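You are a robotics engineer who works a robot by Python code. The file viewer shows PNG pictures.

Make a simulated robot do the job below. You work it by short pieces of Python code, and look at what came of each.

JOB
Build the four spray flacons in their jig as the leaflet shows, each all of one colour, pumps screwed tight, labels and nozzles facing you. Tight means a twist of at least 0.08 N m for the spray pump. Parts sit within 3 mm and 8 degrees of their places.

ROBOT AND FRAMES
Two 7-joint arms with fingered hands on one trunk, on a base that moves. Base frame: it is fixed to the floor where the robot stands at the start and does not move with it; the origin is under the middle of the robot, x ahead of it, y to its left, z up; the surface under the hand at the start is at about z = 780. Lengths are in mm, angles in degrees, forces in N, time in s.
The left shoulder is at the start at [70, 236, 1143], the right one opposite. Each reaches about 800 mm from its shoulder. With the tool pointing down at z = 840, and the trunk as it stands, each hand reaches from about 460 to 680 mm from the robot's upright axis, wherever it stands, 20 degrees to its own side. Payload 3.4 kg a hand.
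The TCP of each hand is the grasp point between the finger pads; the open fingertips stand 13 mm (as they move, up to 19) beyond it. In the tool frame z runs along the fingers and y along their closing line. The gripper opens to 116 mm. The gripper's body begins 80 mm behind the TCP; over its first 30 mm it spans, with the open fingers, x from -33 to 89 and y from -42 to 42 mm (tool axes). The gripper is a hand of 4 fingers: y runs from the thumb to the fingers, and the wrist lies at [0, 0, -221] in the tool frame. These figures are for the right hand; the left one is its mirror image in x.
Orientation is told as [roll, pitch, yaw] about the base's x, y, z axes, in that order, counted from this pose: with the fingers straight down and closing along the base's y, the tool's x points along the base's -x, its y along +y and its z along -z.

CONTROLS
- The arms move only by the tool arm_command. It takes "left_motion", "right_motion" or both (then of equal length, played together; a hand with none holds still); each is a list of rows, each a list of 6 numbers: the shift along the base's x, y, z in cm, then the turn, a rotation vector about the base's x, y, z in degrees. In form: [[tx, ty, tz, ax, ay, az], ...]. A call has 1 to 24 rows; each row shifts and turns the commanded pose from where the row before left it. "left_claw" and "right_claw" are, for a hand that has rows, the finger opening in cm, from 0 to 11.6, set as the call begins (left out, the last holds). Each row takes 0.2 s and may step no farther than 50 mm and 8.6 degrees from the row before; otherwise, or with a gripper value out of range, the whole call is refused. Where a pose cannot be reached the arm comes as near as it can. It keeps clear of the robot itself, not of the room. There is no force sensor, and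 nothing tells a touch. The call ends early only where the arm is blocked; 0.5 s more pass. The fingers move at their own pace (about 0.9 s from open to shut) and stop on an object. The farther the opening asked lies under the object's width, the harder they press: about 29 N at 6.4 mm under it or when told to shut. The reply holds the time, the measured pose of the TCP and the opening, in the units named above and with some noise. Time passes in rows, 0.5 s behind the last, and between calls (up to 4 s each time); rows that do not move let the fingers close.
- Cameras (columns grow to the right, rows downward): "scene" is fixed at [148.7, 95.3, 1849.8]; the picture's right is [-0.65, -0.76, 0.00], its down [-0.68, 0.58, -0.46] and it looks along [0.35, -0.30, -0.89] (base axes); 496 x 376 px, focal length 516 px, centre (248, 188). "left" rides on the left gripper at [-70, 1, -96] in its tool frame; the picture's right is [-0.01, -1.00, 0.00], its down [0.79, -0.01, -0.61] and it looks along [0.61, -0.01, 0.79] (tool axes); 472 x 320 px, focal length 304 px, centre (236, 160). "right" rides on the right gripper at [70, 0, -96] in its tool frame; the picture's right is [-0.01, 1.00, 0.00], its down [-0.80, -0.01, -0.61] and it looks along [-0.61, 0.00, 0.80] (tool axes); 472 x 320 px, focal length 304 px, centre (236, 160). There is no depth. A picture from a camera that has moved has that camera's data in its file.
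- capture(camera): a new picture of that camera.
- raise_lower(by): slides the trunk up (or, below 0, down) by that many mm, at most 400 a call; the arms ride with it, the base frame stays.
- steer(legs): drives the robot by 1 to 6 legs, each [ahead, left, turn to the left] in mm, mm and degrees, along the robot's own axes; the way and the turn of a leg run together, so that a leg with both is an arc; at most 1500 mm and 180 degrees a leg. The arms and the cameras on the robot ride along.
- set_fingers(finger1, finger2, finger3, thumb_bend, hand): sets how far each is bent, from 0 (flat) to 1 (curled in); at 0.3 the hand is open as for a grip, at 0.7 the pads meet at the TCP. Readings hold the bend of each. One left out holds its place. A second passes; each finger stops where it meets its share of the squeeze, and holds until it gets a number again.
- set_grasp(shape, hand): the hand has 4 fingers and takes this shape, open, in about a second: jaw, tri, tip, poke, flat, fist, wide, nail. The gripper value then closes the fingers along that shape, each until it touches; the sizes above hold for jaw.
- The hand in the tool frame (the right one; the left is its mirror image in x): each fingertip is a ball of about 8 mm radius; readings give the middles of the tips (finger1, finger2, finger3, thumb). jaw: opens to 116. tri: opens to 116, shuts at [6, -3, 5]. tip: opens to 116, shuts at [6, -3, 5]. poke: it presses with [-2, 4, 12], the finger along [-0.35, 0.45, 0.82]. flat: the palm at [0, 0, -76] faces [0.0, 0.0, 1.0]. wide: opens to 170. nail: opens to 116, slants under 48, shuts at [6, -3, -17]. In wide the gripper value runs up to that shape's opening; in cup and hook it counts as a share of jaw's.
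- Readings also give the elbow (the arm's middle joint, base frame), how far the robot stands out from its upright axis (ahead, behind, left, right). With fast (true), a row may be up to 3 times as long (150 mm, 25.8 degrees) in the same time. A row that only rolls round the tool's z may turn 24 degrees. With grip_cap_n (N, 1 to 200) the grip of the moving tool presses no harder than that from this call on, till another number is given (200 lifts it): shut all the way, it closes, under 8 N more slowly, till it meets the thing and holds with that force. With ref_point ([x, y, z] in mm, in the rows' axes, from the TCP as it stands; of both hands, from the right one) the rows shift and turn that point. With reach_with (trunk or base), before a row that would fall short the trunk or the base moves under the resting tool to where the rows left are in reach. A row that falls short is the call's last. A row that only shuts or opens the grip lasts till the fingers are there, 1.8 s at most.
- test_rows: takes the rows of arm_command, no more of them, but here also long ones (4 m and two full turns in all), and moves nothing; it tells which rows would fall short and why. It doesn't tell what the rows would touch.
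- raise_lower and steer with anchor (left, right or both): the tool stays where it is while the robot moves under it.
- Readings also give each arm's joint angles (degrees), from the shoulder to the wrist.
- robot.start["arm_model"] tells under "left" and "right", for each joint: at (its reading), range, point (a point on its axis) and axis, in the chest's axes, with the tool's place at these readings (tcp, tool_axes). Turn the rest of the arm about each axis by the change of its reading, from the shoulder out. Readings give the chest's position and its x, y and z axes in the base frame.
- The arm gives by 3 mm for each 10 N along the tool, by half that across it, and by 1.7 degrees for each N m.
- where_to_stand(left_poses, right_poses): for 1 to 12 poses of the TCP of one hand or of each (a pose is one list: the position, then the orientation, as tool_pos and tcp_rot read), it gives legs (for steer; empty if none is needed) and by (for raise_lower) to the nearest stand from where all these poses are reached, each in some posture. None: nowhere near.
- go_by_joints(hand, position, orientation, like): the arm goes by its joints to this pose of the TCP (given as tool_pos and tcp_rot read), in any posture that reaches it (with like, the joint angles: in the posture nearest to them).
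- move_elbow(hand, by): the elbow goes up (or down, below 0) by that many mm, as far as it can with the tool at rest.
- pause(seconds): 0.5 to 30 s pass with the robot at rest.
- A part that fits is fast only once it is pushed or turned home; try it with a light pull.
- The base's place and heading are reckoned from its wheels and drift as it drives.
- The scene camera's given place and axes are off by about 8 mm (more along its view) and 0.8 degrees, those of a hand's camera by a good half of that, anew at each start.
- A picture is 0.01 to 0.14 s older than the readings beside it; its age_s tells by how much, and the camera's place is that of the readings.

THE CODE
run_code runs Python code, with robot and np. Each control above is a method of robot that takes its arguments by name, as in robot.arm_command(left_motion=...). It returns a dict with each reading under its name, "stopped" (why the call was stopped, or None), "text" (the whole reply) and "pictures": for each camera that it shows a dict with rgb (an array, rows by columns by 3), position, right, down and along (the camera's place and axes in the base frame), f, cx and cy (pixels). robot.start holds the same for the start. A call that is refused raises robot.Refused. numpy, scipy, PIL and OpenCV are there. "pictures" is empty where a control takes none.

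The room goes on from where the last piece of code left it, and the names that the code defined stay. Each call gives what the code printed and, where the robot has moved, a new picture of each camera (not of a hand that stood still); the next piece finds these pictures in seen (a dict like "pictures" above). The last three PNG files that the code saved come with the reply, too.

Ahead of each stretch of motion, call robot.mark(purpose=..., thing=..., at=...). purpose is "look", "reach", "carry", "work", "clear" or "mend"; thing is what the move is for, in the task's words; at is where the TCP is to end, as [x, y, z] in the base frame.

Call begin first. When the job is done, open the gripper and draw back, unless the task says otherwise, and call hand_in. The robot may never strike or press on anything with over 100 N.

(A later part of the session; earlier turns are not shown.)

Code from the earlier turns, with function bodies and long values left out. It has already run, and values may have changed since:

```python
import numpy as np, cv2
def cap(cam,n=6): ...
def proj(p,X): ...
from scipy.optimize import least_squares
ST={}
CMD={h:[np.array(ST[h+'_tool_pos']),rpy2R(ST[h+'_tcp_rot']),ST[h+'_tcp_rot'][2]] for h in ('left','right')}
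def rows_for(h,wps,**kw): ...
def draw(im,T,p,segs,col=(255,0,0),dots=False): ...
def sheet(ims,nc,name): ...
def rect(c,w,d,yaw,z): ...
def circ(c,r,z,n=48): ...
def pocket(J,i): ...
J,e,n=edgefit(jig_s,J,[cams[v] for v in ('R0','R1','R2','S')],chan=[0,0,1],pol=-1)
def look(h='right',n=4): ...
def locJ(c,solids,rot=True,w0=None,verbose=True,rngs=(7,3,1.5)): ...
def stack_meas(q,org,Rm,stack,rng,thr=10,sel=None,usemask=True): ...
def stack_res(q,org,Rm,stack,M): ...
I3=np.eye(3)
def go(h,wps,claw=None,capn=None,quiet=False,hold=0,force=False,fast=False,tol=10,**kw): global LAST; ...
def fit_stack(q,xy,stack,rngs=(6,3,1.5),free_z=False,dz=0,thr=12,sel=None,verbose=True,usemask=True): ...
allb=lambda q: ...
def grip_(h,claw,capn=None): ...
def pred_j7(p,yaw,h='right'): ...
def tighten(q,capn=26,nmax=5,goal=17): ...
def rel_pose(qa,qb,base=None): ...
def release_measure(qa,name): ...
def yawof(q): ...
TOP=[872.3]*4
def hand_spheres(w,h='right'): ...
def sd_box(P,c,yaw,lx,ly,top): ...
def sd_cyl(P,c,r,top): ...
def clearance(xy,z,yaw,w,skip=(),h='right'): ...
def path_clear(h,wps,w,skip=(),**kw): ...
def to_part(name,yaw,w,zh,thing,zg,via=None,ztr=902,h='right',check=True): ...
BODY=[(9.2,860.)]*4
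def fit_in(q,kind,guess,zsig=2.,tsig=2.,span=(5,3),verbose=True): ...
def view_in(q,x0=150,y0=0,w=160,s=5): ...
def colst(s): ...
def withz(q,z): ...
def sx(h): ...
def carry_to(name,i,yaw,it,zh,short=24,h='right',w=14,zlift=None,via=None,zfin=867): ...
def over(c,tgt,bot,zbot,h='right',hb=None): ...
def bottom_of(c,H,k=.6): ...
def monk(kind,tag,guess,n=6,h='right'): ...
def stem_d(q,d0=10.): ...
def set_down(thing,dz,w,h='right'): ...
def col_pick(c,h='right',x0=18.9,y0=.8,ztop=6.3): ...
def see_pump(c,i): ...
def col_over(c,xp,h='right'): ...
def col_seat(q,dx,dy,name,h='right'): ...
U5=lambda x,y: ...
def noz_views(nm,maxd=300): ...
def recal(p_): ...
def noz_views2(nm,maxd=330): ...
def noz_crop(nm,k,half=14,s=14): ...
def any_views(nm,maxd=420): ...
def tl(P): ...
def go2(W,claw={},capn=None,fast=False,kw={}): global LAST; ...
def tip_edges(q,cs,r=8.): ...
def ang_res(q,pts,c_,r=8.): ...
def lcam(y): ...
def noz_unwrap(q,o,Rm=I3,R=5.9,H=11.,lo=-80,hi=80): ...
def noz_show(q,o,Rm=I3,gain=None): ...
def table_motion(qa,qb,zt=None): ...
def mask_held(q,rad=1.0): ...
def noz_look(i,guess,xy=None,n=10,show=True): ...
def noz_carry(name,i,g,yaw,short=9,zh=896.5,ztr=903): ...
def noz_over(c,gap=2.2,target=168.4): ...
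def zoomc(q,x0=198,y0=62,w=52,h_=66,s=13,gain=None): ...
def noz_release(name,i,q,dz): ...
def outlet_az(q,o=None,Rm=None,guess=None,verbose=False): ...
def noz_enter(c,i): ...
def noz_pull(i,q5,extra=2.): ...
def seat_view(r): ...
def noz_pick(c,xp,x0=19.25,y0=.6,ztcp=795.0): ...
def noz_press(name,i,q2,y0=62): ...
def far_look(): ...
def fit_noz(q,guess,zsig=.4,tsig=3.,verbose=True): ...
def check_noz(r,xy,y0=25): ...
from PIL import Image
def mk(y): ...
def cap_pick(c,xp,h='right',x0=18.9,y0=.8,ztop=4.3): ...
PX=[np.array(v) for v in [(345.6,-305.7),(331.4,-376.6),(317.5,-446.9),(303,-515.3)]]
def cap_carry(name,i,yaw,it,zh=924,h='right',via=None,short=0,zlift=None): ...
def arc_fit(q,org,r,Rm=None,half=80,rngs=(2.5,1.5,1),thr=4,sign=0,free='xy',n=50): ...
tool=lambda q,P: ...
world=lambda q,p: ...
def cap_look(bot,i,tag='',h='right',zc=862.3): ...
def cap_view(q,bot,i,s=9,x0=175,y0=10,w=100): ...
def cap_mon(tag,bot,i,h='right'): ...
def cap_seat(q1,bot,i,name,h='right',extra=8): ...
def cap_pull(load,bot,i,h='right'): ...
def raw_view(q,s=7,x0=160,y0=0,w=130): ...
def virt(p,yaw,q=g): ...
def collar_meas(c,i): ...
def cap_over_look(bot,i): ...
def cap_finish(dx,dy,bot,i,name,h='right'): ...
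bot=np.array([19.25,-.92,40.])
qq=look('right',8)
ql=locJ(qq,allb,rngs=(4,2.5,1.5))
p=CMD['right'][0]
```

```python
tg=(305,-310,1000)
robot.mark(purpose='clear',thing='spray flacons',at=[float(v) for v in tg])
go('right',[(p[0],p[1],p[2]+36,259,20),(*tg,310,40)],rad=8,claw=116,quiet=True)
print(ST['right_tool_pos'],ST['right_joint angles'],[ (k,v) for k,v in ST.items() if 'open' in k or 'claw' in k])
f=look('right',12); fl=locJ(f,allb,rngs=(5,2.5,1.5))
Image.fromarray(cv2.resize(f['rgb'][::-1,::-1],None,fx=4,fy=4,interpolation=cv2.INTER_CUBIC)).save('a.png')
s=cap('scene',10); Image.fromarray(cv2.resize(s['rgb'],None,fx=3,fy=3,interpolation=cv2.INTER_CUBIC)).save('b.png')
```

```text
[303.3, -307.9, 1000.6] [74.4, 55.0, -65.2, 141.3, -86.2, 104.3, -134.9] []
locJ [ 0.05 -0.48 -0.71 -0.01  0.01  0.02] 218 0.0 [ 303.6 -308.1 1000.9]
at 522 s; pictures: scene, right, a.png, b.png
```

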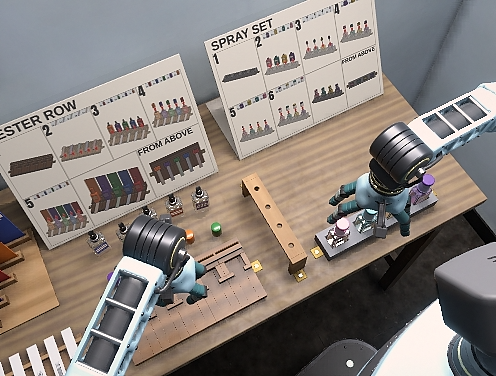

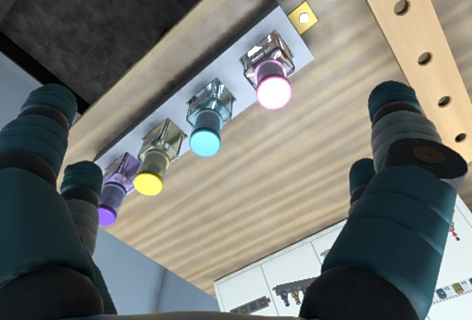

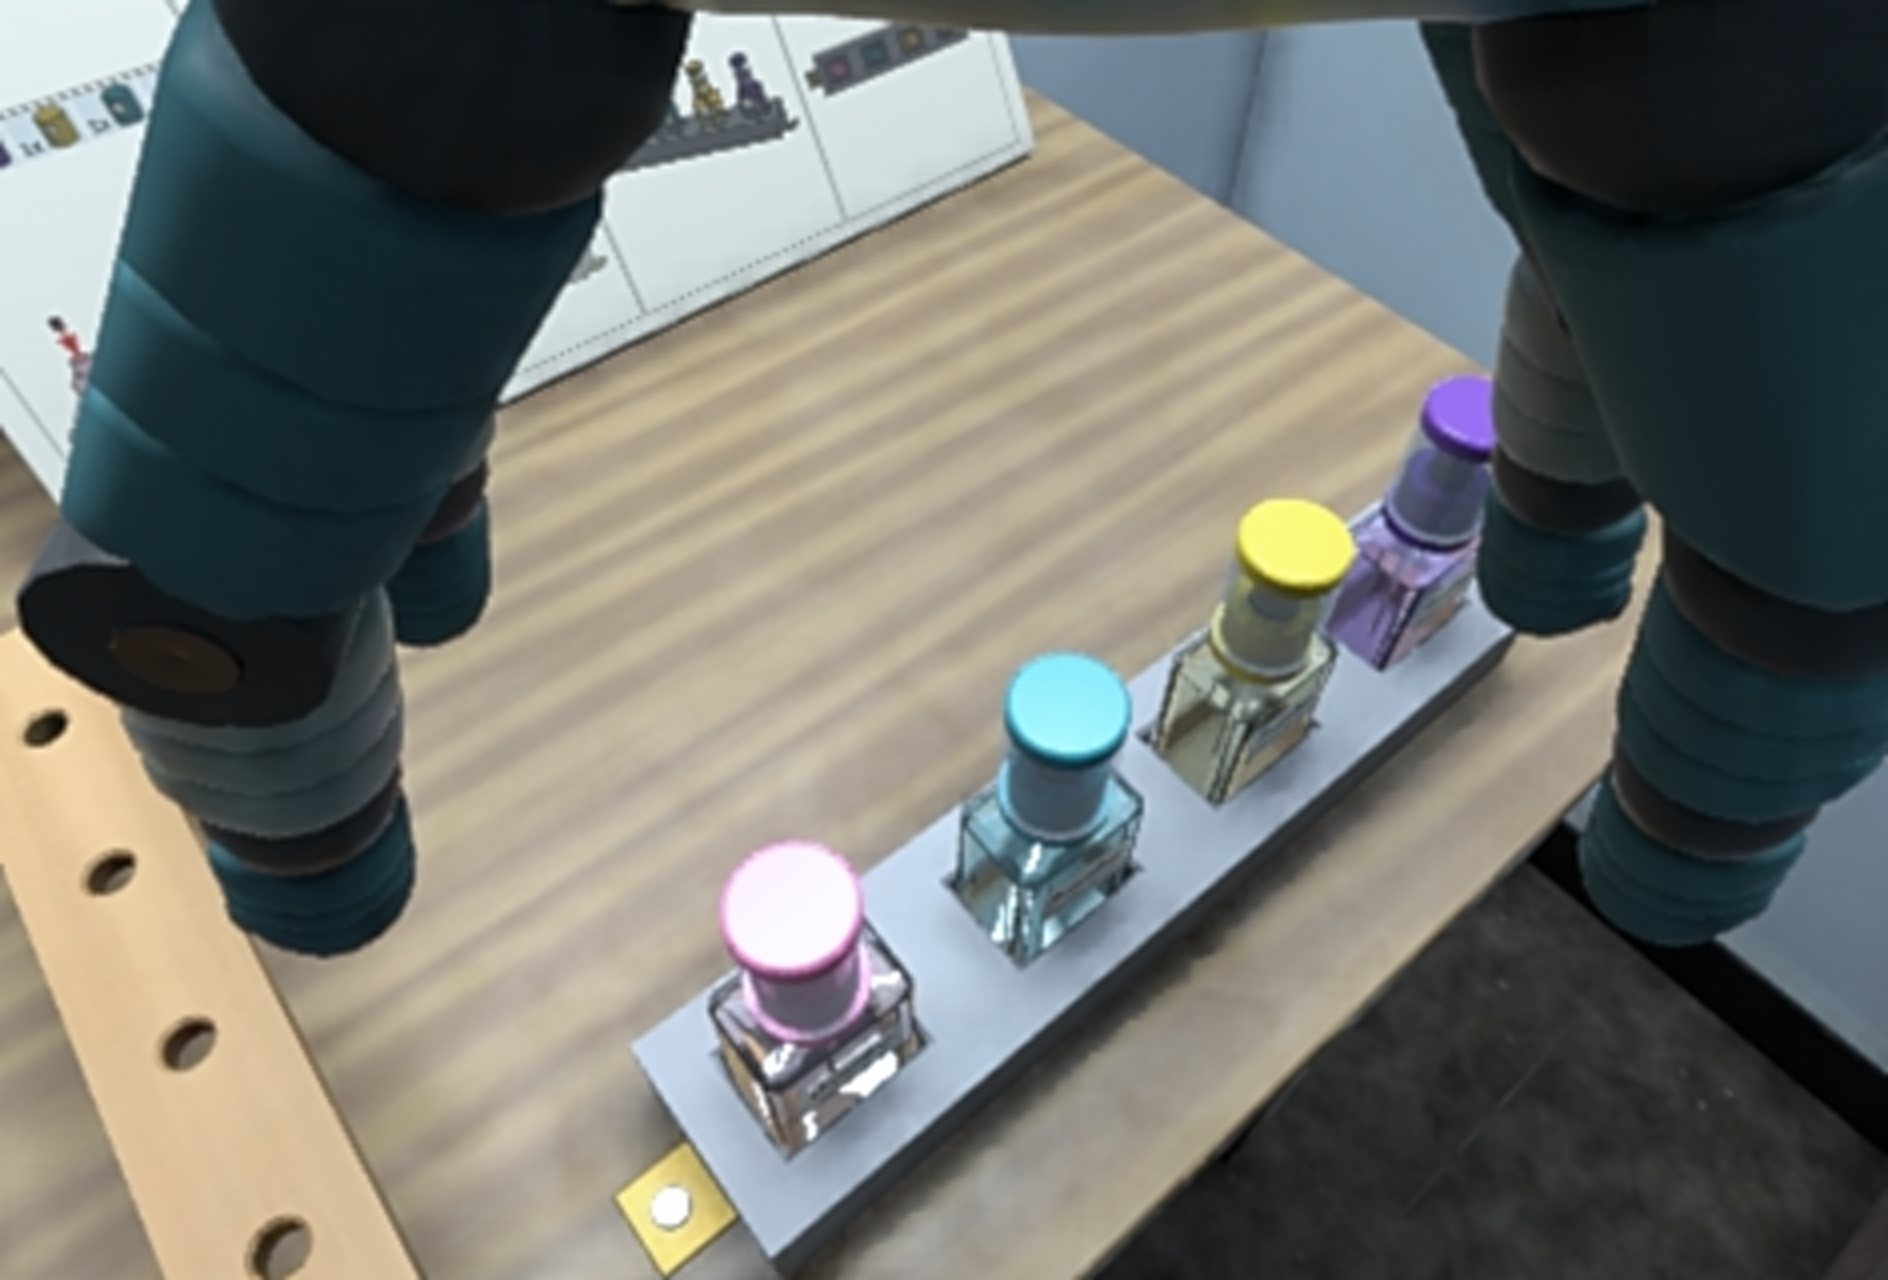

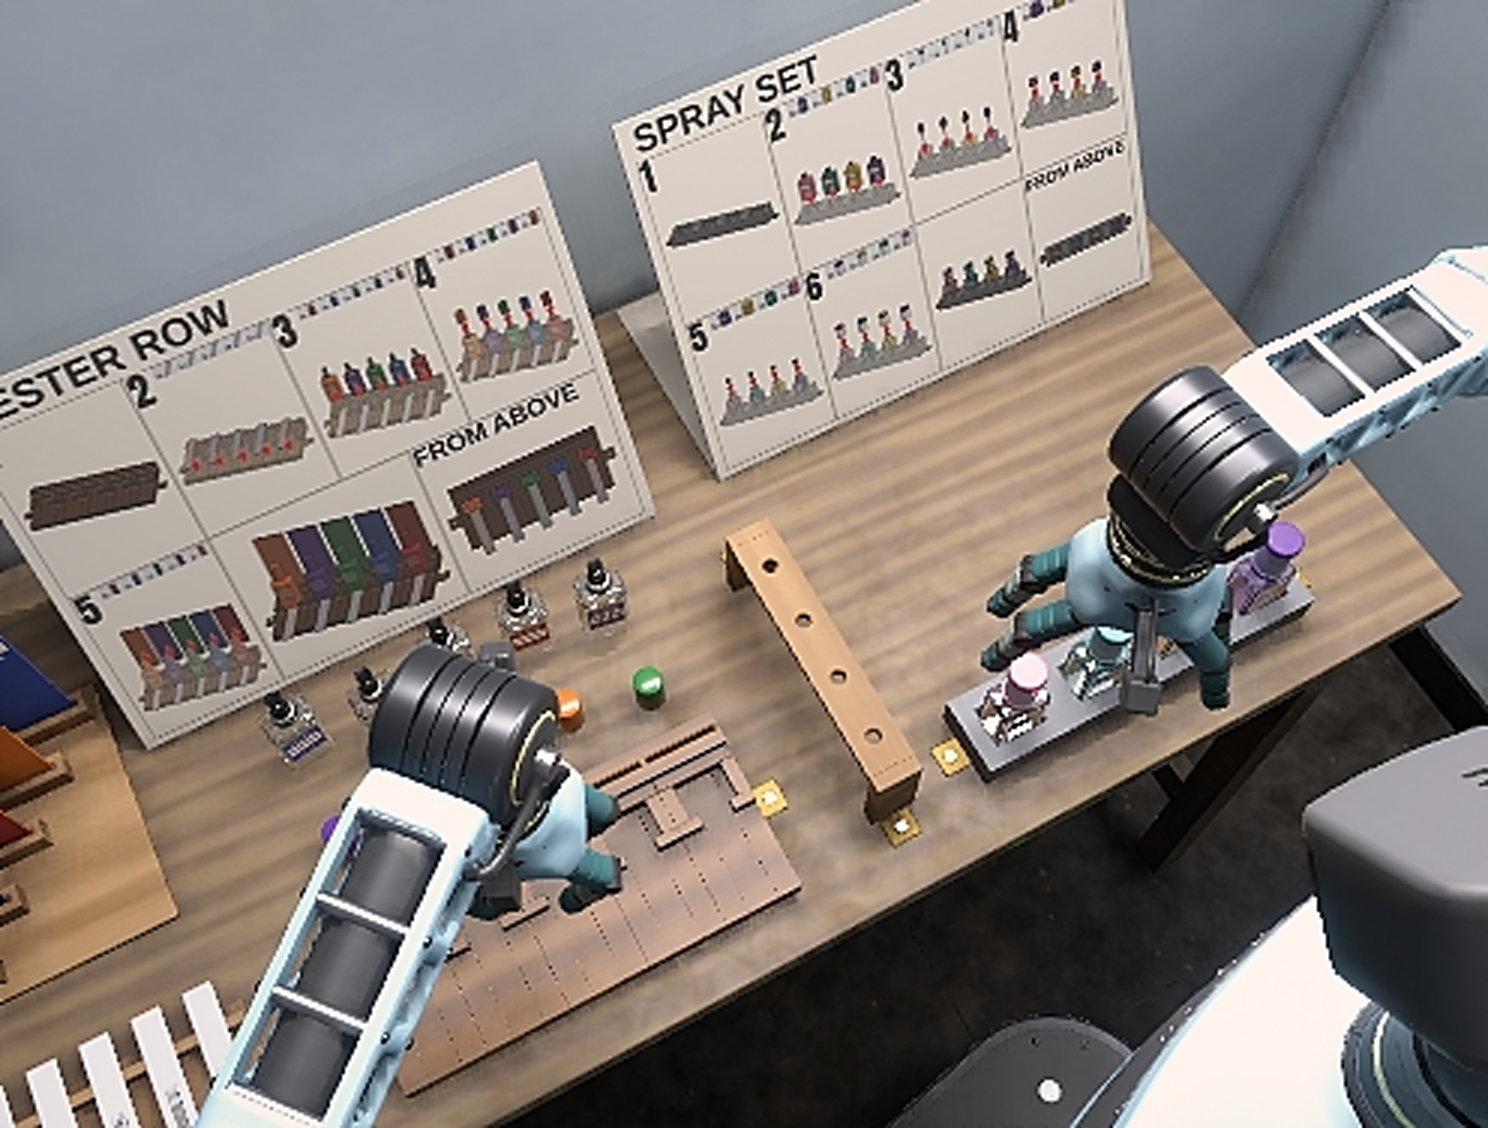

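```python
band=[(13.35,879.8,883.6)]
ims=[]; s_=5
im=cv2.resize(f['rgb'][10:240,70:330],None,fx=s_,fy=s_,interpolation=cv2.INTER_CUBIC); T=lambda uv:(np.asarray(uv)-[70,10])*s_+(s_-1)/2
for i in range(4):
    x=fit_stack(fl,pocket(J,i),band,rngs=(4,2,1.2),thr=6,verbose=False); print(i,'cap top offset from pocket axis',(x[:2]-pocket(J,i)).round(1))
    draw(im,T,fl,[circ(pocket(J,i),13.35,883.6),rect(pocket(J,i),39.2,27.4,J[2],841.3)],(255,0,0),dots=True); draw(im,T,fl,[circ(pocket(J,i),13.35,848.6)],(0,255,0),dots=True)
Image.fromarray(im[::-1,::-1].copy()).save('a.png')
# triangulate yellow/purple/teal with the picture taken from above the teal cap
for i in (1,2,3):
    y=np.r_[PX[i],0.]
    for rng in (4,2,1.2):
        Ms=[(q_,stack_meas(q_,y,I3,band,rng,thr=6)) for q_ in (fl,ql)]
        y=least_squares(lambda y:np.concatenate([stack_res(q_,y,I3,band,M)/.5 for q_,M in Ms]),y,loss='cauchy').x
    print(i,(y[:2]-pocket(J,i)).round(1),'top z',round(883.6+y[2],1))
a=robot.start['pictures']['scene']['rgb']; sheet([cv2.resize(a,None,fx=2,fy=2,interpolation=cv2.INTER_CUBIC)[:,:990],cv2.resize(s['rgb'],None,fx=2,fy=2,interpolation=cv2.INTER_CUBIC)[:,:990]],2,'b.png')
print({k:v for k,v in ST.items() if 'left' in k})
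```

```text
0 cap top offset from pocket axis [ 0.8 -1. ]
1 cap top offset from pocket axis [ 0.5 -1.8]
2 cap top offset from pocket axis [ 0.5 -2.9]
3 cap top offset from pocket axis [ 0.  -1.5]
1 [0.3 0.2] top z 884.8
2 [ 0.1 -1.3] top z 884.7
3 [-0.4  0.4] top z 884.4
{'left_tool_pos': [421.3, 44.5, 985.8], 'left_tcp_rot': [0.0, -0.1, -34.9], 'left_width': 32.3, 'left_shape': 'jaw', 'left_bend': [0.59, 0.59, 0.59, 0.59], 'left_fingertips': [[-19.2, 24.9, 5.4], [19.4, 24.0, 5.7], [18.9, -23.9, 5.0], [-18.7, -23.7, 4.9]], 'left_joint angles': [84.7, 55.6, -79.4, 117.1, -90.0, 96.8, -63.9], 'left_elbow': [247.9, 295.1, 1172.3], 'trunk travel left (down, up)': [-690.0, 250.0], "left joints allow a turn about the tool's z of": [100.0, -230.0]}
at 522 s; pictures: a.png, b.png
```

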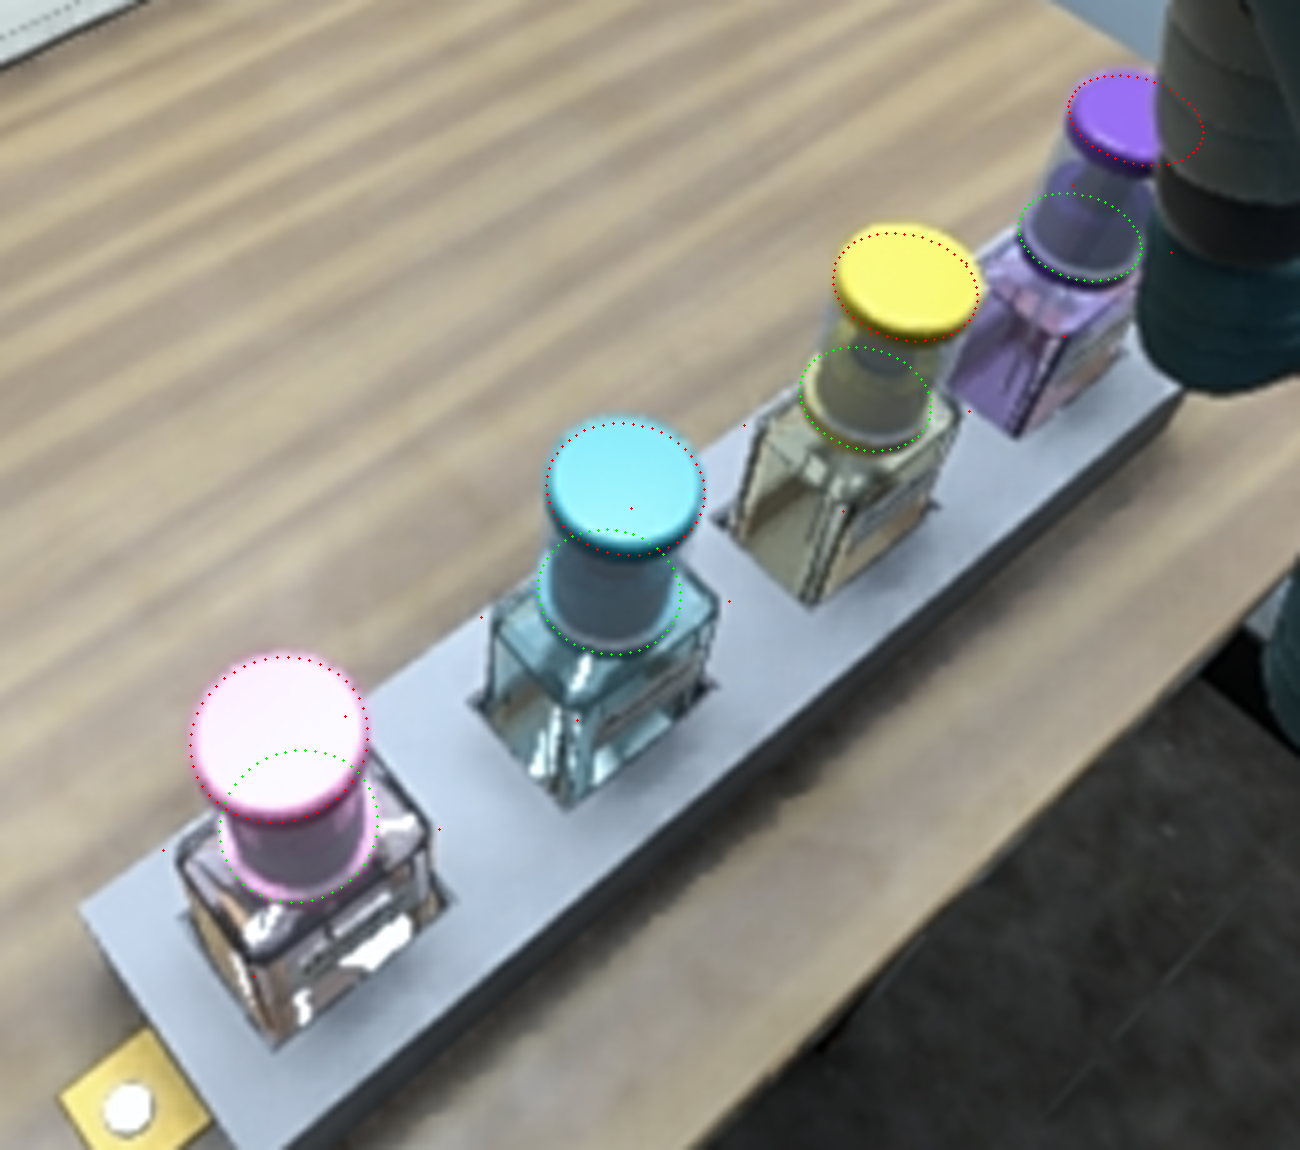

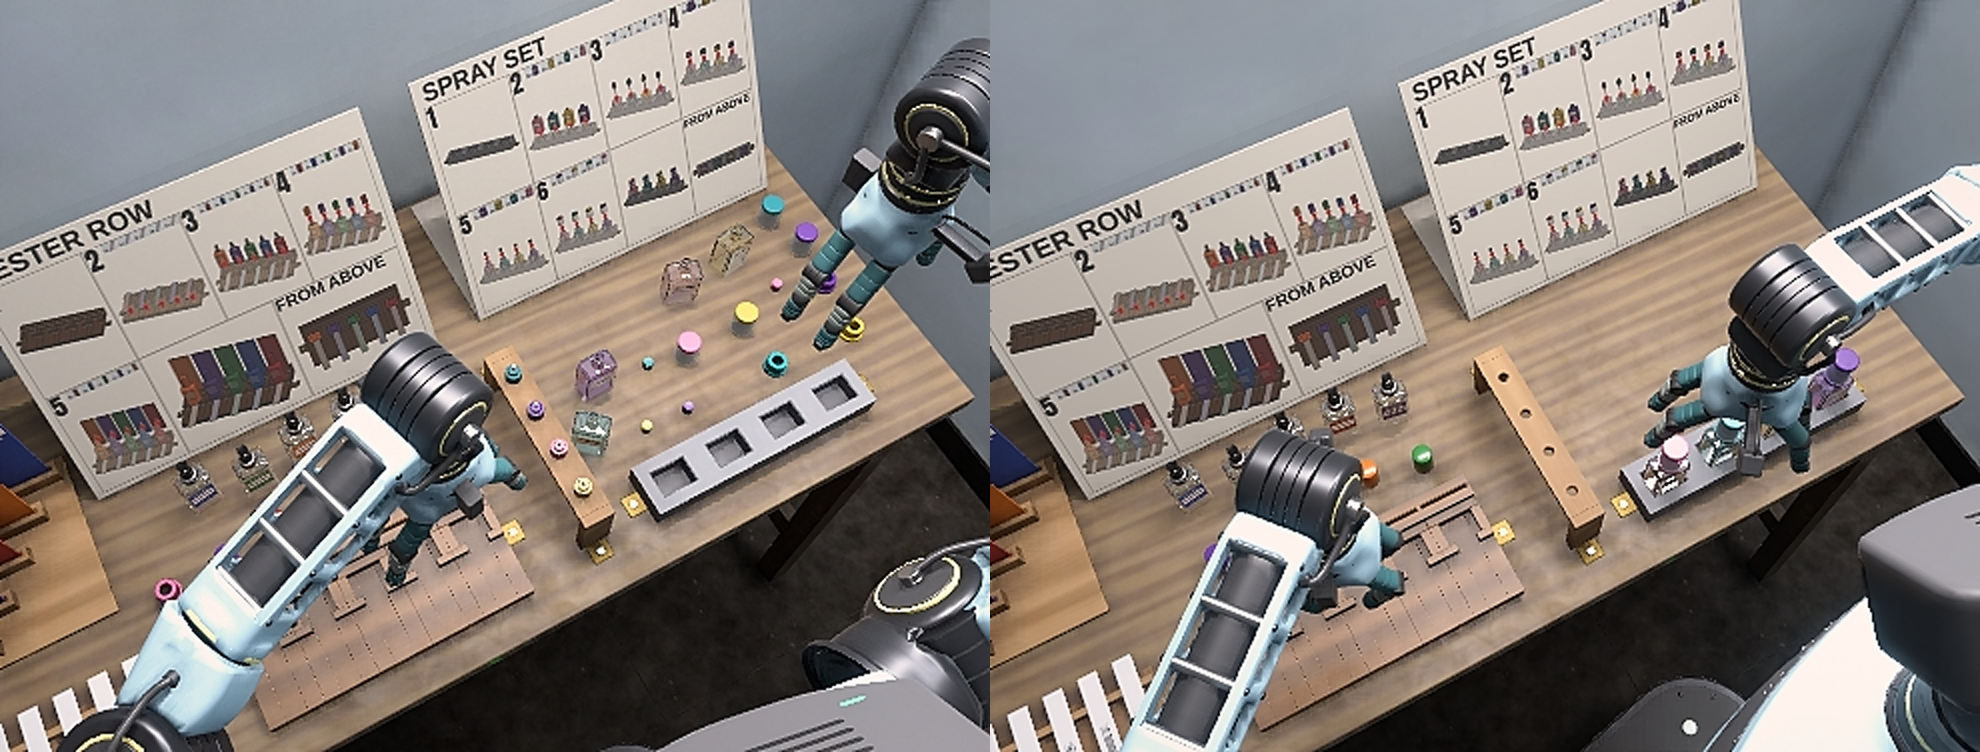

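```python
robot.mark(purpose='clear',thing='spray flacons',at=[float(v) for v in CMD['left'][0]])
grip_('left',116); print(ST['left_width'],ST['right_width'],ST['left_tool_pos'],ST['right_tool_pos'])
```

```text
115.6 115.9 [422.8, 42.0, 985.9] [303.0, -307.7, 1000.2]
at 523 s; pictures: scene, left
```

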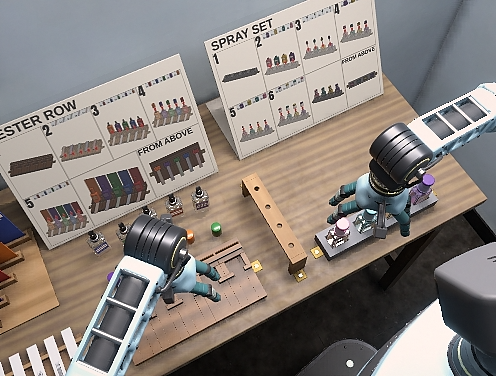

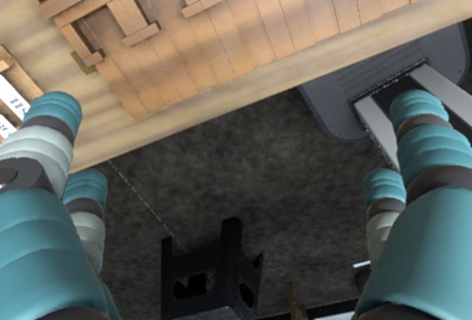

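Request:
hand_in()

```text
Handed in.
```

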